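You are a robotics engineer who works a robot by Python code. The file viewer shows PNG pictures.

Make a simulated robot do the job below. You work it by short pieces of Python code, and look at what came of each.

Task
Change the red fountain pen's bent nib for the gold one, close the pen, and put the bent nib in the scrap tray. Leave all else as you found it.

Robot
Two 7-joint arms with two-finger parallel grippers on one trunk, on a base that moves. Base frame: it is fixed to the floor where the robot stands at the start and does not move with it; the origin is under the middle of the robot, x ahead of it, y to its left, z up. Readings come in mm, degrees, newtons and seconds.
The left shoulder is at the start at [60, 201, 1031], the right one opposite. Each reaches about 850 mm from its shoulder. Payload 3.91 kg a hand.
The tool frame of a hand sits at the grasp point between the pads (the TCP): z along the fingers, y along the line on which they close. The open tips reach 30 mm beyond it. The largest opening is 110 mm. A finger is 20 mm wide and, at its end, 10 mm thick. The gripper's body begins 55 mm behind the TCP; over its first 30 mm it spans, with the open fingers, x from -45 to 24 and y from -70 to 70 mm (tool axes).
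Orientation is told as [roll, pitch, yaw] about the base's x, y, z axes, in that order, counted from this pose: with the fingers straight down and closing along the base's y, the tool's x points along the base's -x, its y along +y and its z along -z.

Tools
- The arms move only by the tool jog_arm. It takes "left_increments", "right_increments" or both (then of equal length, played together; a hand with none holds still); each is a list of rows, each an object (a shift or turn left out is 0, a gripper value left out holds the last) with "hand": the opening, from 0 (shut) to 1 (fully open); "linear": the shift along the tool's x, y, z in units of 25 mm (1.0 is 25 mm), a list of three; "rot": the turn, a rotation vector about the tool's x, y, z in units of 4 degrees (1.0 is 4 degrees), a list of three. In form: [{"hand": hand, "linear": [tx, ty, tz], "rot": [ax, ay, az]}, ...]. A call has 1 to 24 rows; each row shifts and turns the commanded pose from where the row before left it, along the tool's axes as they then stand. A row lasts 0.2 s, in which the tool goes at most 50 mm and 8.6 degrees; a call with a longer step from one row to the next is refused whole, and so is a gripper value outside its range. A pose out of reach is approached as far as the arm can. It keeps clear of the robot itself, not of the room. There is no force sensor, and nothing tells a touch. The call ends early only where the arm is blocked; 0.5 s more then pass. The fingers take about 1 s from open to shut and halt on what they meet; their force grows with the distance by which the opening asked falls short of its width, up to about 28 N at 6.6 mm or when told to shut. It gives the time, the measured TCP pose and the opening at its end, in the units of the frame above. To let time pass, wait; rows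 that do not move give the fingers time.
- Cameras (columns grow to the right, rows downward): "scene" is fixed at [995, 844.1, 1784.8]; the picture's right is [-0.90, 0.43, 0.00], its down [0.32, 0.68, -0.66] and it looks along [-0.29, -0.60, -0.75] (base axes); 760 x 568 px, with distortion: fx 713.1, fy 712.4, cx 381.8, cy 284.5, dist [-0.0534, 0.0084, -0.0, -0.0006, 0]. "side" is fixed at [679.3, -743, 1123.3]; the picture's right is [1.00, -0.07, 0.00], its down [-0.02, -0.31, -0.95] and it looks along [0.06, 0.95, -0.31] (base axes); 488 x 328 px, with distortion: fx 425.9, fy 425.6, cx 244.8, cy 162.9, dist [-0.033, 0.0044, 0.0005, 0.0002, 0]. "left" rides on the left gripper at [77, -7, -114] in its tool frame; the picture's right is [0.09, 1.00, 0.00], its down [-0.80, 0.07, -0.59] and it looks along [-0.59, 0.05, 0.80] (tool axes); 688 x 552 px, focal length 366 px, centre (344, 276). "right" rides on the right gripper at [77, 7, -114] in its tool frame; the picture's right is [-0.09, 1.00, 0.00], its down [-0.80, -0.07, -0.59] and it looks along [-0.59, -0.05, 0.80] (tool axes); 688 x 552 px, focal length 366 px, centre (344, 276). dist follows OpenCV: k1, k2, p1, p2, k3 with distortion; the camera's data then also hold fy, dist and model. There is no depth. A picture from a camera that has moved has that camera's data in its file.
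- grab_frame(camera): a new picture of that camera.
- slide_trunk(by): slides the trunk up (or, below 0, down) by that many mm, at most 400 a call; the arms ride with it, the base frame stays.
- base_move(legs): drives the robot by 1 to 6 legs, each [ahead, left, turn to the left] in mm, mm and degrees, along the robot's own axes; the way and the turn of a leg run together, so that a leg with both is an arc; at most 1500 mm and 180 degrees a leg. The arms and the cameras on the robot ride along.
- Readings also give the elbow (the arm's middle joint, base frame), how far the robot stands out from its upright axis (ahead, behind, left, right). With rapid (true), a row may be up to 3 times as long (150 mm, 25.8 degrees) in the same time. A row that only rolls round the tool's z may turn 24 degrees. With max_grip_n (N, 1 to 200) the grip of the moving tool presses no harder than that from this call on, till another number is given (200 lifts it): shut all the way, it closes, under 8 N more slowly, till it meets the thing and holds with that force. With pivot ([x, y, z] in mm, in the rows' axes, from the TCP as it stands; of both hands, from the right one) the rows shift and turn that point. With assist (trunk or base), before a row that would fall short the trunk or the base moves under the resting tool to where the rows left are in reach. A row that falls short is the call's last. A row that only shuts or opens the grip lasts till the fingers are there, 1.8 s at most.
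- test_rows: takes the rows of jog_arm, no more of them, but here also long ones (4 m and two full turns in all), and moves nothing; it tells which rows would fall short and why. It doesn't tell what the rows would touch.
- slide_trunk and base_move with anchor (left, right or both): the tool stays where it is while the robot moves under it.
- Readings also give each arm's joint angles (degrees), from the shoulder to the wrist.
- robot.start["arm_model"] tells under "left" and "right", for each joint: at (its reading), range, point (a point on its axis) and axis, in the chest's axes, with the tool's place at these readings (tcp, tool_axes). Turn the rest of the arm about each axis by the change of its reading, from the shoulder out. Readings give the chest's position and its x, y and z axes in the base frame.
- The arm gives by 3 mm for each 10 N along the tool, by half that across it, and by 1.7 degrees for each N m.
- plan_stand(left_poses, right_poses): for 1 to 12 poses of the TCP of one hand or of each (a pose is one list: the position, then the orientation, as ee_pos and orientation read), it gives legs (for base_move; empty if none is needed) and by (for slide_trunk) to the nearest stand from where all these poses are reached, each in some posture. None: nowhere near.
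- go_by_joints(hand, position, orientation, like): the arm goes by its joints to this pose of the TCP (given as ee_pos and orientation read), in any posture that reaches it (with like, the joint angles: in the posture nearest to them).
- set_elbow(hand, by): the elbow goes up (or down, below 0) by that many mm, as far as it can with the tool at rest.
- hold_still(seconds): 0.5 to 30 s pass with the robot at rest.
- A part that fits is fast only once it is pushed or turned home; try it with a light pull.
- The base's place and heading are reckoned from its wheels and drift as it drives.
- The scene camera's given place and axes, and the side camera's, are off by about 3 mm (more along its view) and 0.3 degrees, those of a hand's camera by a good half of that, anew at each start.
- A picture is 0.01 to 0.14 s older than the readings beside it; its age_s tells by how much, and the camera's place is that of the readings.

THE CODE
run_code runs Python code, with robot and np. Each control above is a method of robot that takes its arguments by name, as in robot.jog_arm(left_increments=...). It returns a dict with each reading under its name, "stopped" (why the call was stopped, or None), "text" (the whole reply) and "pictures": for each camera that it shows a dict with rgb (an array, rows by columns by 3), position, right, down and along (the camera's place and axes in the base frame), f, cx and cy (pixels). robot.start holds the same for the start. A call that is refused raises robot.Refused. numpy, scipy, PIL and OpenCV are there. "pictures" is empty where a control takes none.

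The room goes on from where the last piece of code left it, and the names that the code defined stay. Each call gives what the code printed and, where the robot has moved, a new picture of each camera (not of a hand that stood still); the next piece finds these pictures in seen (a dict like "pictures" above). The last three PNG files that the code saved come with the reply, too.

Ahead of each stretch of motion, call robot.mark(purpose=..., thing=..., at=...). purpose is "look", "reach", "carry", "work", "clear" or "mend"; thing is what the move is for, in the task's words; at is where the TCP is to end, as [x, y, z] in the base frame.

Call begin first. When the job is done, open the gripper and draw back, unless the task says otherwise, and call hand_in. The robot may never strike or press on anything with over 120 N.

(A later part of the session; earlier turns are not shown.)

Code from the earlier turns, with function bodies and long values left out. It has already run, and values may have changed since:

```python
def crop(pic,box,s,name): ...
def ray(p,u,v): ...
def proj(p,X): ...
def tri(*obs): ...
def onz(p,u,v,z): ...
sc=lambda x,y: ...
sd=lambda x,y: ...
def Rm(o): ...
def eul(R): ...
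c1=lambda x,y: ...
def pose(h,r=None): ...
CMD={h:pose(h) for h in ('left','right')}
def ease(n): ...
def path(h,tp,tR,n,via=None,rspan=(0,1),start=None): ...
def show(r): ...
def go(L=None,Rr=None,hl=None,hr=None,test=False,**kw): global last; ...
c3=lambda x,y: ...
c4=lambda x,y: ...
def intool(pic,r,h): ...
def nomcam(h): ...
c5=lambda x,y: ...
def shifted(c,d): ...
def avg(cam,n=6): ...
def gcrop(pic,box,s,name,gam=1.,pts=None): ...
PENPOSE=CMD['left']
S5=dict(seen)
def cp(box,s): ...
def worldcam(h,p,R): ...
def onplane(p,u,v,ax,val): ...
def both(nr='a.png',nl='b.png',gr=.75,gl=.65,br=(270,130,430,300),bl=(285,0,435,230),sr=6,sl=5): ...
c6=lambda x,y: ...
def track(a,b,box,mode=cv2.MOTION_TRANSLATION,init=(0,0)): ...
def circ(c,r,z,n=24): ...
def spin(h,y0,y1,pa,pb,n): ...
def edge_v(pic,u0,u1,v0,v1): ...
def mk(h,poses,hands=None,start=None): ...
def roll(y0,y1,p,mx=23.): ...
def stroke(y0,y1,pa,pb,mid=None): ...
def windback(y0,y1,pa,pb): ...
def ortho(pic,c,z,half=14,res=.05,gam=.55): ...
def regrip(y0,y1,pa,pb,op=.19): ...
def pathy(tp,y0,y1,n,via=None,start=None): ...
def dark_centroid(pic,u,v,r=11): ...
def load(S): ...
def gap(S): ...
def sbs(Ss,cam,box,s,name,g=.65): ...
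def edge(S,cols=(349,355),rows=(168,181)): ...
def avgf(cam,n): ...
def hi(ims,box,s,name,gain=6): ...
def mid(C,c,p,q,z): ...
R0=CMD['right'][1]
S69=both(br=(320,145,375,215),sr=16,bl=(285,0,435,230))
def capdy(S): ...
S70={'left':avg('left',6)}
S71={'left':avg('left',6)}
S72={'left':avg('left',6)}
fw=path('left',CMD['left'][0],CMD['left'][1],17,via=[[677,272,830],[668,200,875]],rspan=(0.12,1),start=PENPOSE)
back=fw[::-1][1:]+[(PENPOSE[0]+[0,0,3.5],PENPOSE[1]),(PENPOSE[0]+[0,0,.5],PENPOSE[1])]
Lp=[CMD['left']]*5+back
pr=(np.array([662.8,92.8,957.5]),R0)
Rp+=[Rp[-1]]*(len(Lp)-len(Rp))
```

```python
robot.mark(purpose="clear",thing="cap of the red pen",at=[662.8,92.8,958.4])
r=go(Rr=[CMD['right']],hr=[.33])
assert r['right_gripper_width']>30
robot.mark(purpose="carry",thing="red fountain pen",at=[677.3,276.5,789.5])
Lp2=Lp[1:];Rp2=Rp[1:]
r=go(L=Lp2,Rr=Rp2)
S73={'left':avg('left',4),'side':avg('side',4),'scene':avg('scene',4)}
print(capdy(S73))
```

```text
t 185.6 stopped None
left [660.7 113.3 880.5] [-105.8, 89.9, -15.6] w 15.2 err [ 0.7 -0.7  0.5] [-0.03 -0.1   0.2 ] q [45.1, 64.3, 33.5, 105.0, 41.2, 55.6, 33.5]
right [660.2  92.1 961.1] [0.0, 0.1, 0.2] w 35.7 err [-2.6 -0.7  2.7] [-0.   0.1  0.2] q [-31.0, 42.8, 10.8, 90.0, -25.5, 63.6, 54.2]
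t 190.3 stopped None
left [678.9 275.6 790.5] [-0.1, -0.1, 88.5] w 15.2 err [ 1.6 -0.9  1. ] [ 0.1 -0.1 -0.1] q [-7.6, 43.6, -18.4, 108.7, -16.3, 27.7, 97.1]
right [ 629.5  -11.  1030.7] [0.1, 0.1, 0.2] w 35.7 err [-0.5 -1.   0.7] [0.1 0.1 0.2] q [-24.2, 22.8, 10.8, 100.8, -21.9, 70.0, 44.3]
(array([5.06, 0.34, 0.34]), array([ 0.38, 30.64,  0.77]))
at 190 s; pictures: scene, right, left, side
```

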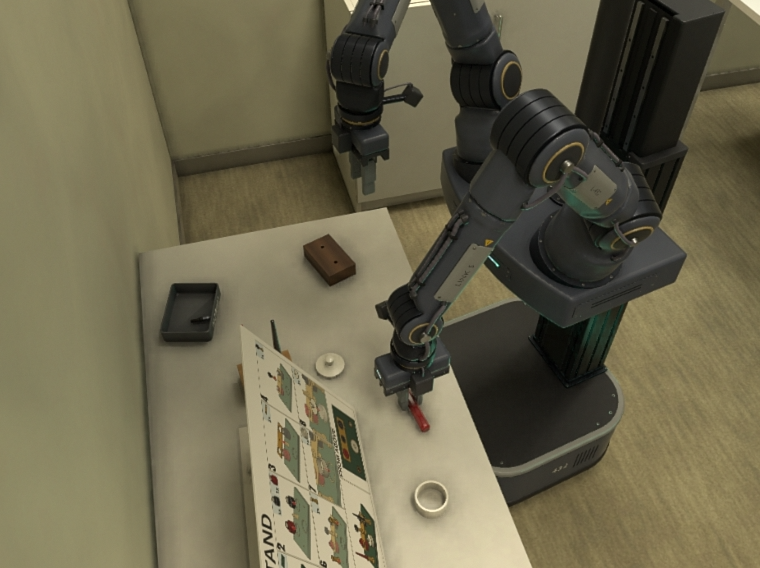

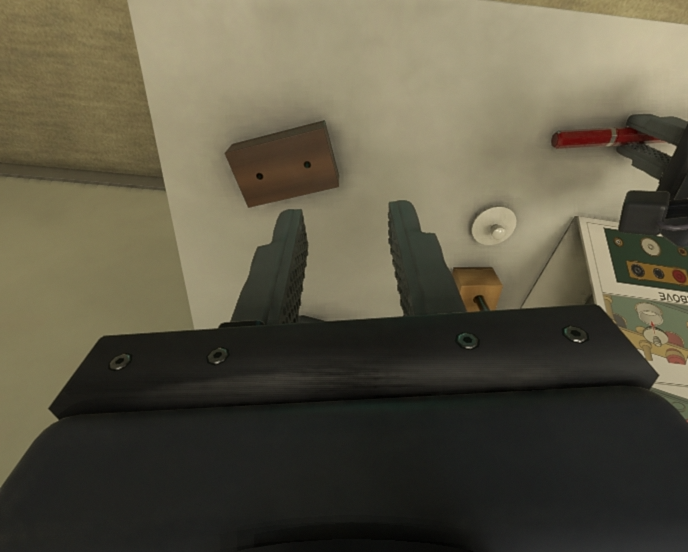

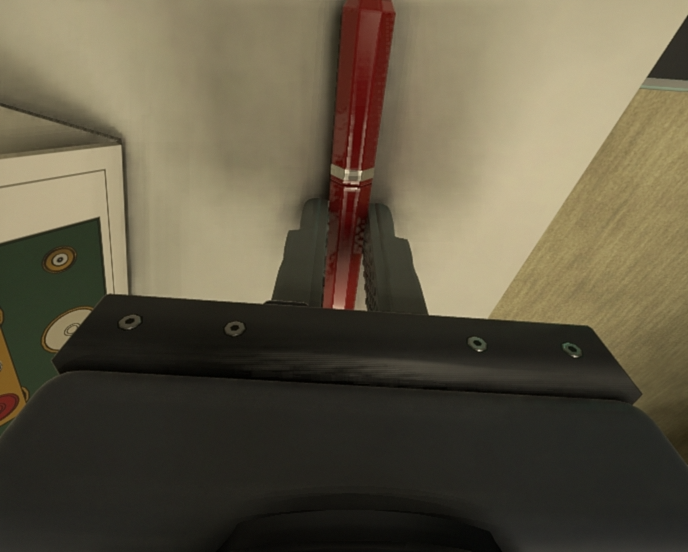

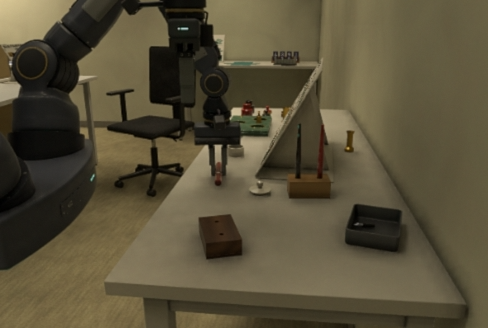

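```python
for k in ['S1','S2','S3','S4']:
    S=globals()[k]
    if 'left' in S: print(k,S['left']['position'].round(1))
print('now',S73['left']['position'].round(1))
ks=[k for k in ['S1','S2','S3','S4'] if 'left' in globals()[k] and np.linalg.norm(globals()[k]['left']['position']-S73['left']['position'])<8]
print(ks)
if ks:
    K=globals()[ks[-1]]
    for b in [(20,110,135,260),(30,235,95,285),(600,40,688,130)]:
        print(track(K['left'],S73['left'],b))
    print('pen',track(K['left'],S73['left'],(328,160,376,195)))
    sbs([K,S73],'left',(270,0,440,310),4,'c.png',.8)
```

```text
S1 [ 499.4  326.3 1058.2]
S2 [679.9 198.2 948.9]
S3 [682.  199.  904.1]
S4 [682.2 198.5 905. ]
now [682.  198.7 905.1]
['S3', 'S4']
[ 0.92 -1.49  1.  ]
[ 1.04 -1.52  0.99]
[ 1.59 -0.43  1.  ]
pen [0.23 0.02 0.99]
at 190 s; pictures: c.png
```

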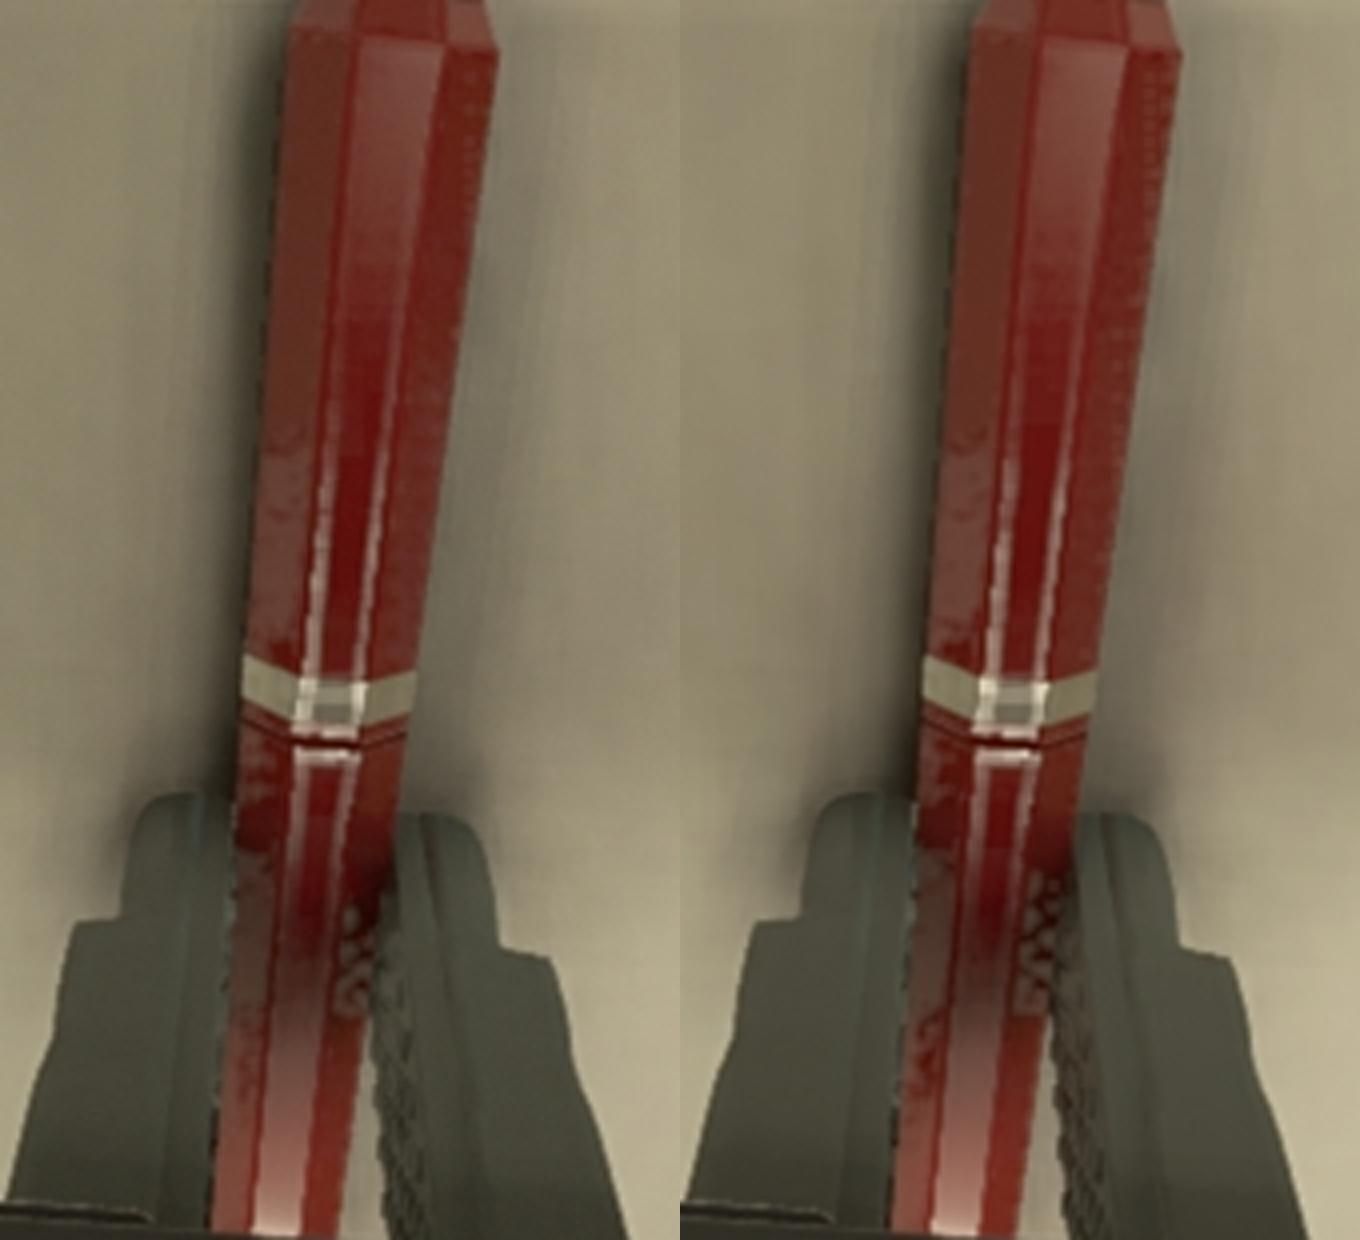

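```python
robot.mark(purpose="clear",thing="red fountain pen",at=[630.,285.,940.])
r=go(L=[CMD['left']],hl=[.36])
r=go(L=path('left',[630,285,940],None,9,via=[[677,276.5,825],[668,278,870]]))
S74={k:avg(k,4) for k in('left','right','scene','side')}
st=robot.start['pictures']
sbs([{'scene':st['scene']},S74],'scene',(130,200,530,560),2,'c.png',.9)
sbs([{'side':st['side']},S74],'side',(150,90,430,280),3,'d.png',.8)
gcrop(S74['scene'],(155,275,230,350),10,'a.png',.6)
```

```text
t 191.0 stopped None
left [678.8 275.2 790.1] [-0.1, 0.0, 88.5] w 38.8 err [ 1.5 -1.3  0.6] [-0.  -0.1 -0.1] q [-7.6, 43.6, -18.4, 108.8, -16.3, 27.6, 97.1]
right [ 629.7  -11.  1030.6] [0.1, 0.1, 0.2] w 35.7 err [-0.3 -1.   0.6] [0.1 0.1 0.2] q [-24.2, 22.8, 10.8, 100.8, -21.9, 70.0, 44.3]
t 193.2 stopped None
left [628.8 282.6 939.4] [-0.1, 0.0, 88.5] w 39.0 err [-1.2 -2.4 -0.6] [-0.  -0.1 -0.1] q [-18.2, 16.8, -21.3, 115.0, -18.7, 49.7, 98.5]
right [ 629.6  -10.9 1030.7] [0.1, 0.1, 0.2] w 35.7 err [-0.4 -0.9  0.7] [0.1 0.1 0.2] q [-24.2, 22.9, 10.8, 100.7, -21.9, 70.0, 44.3]
at 193 s; pictures: scene, left, side, c.png, d.png, a.png
```

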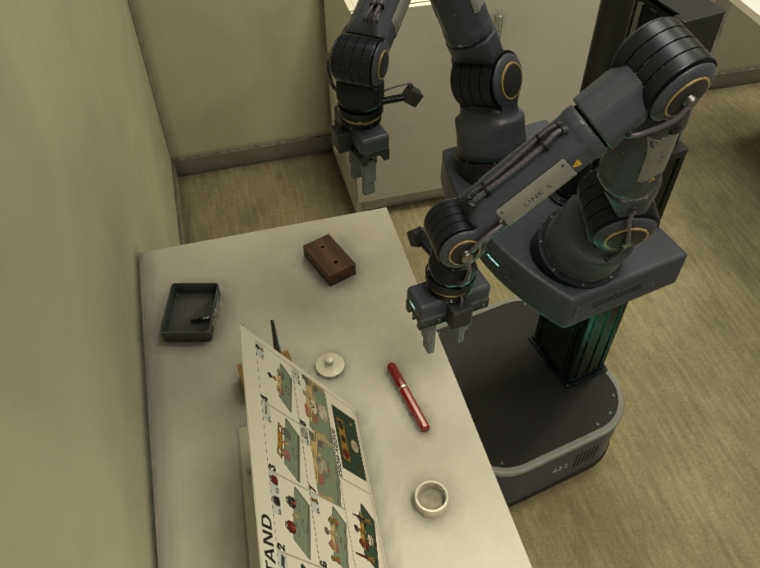

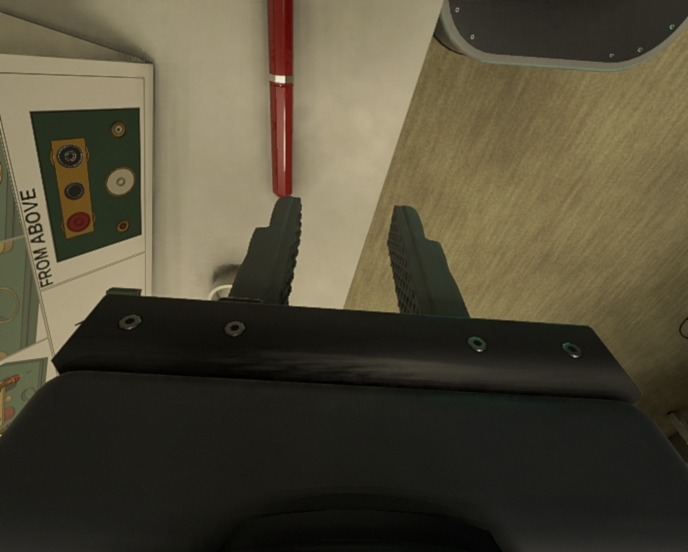

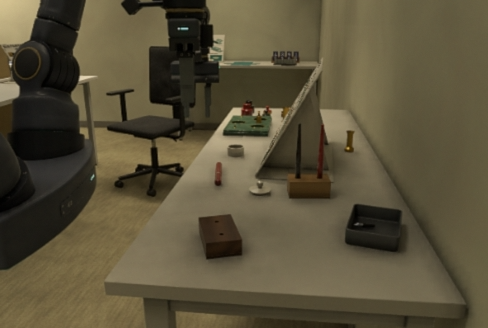

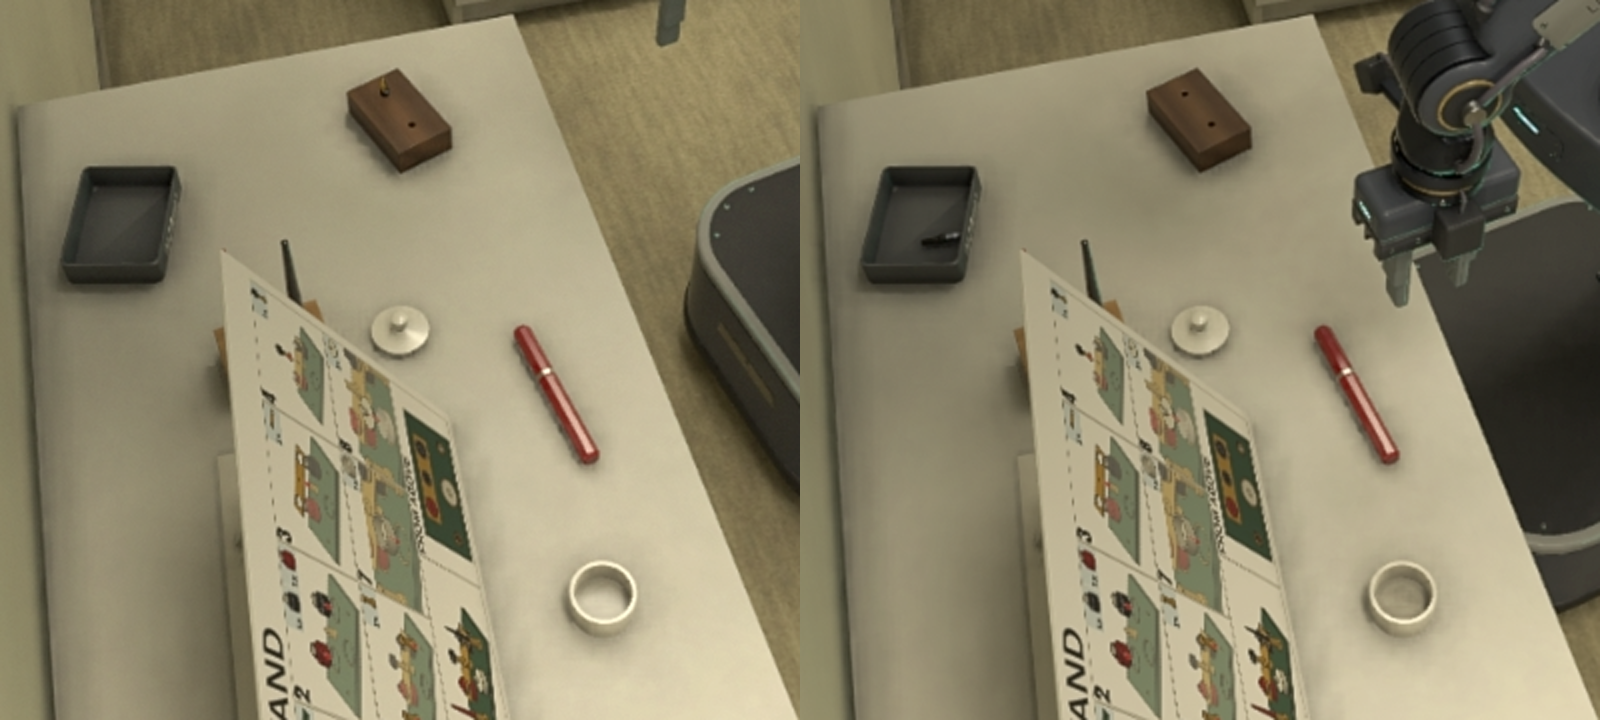

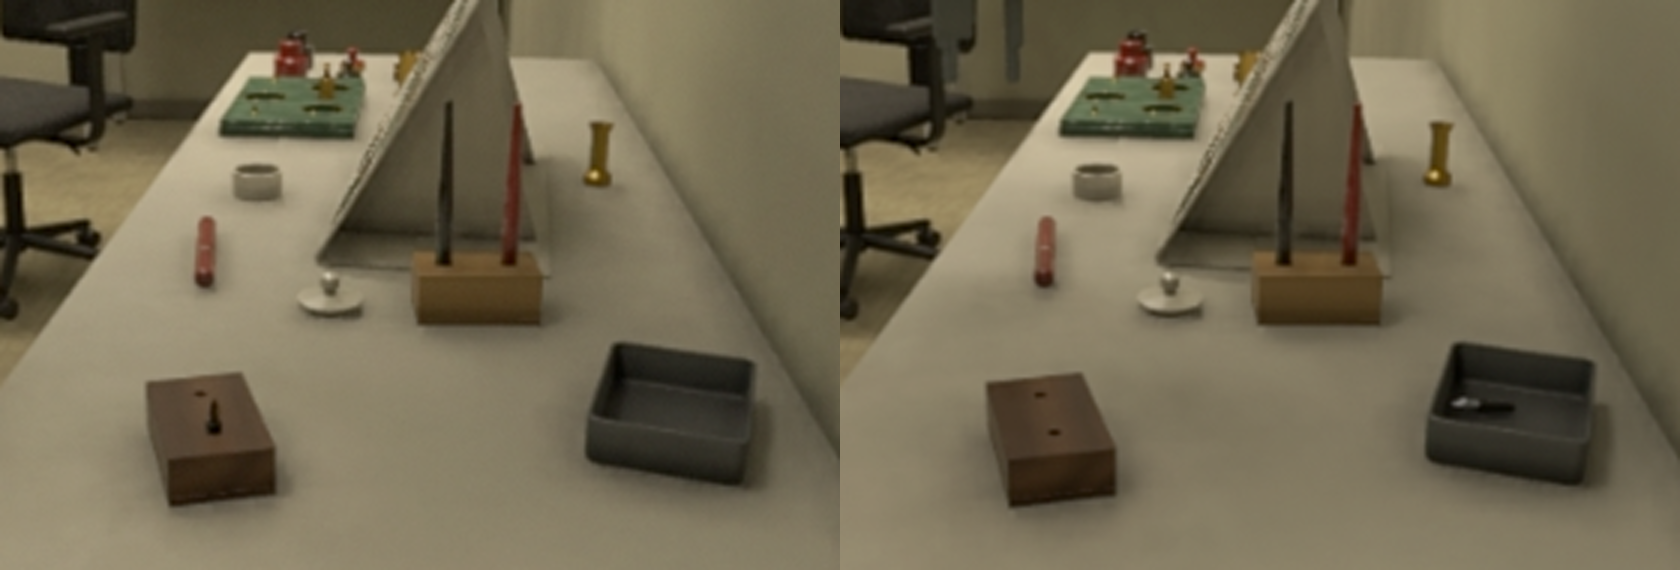

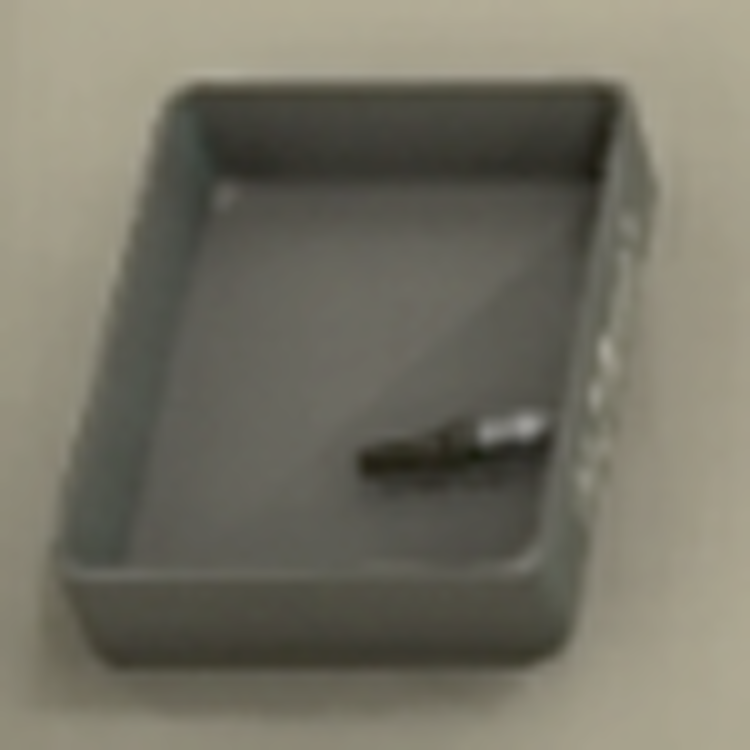

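Request:
hand_in()

```text
Handed in.
```

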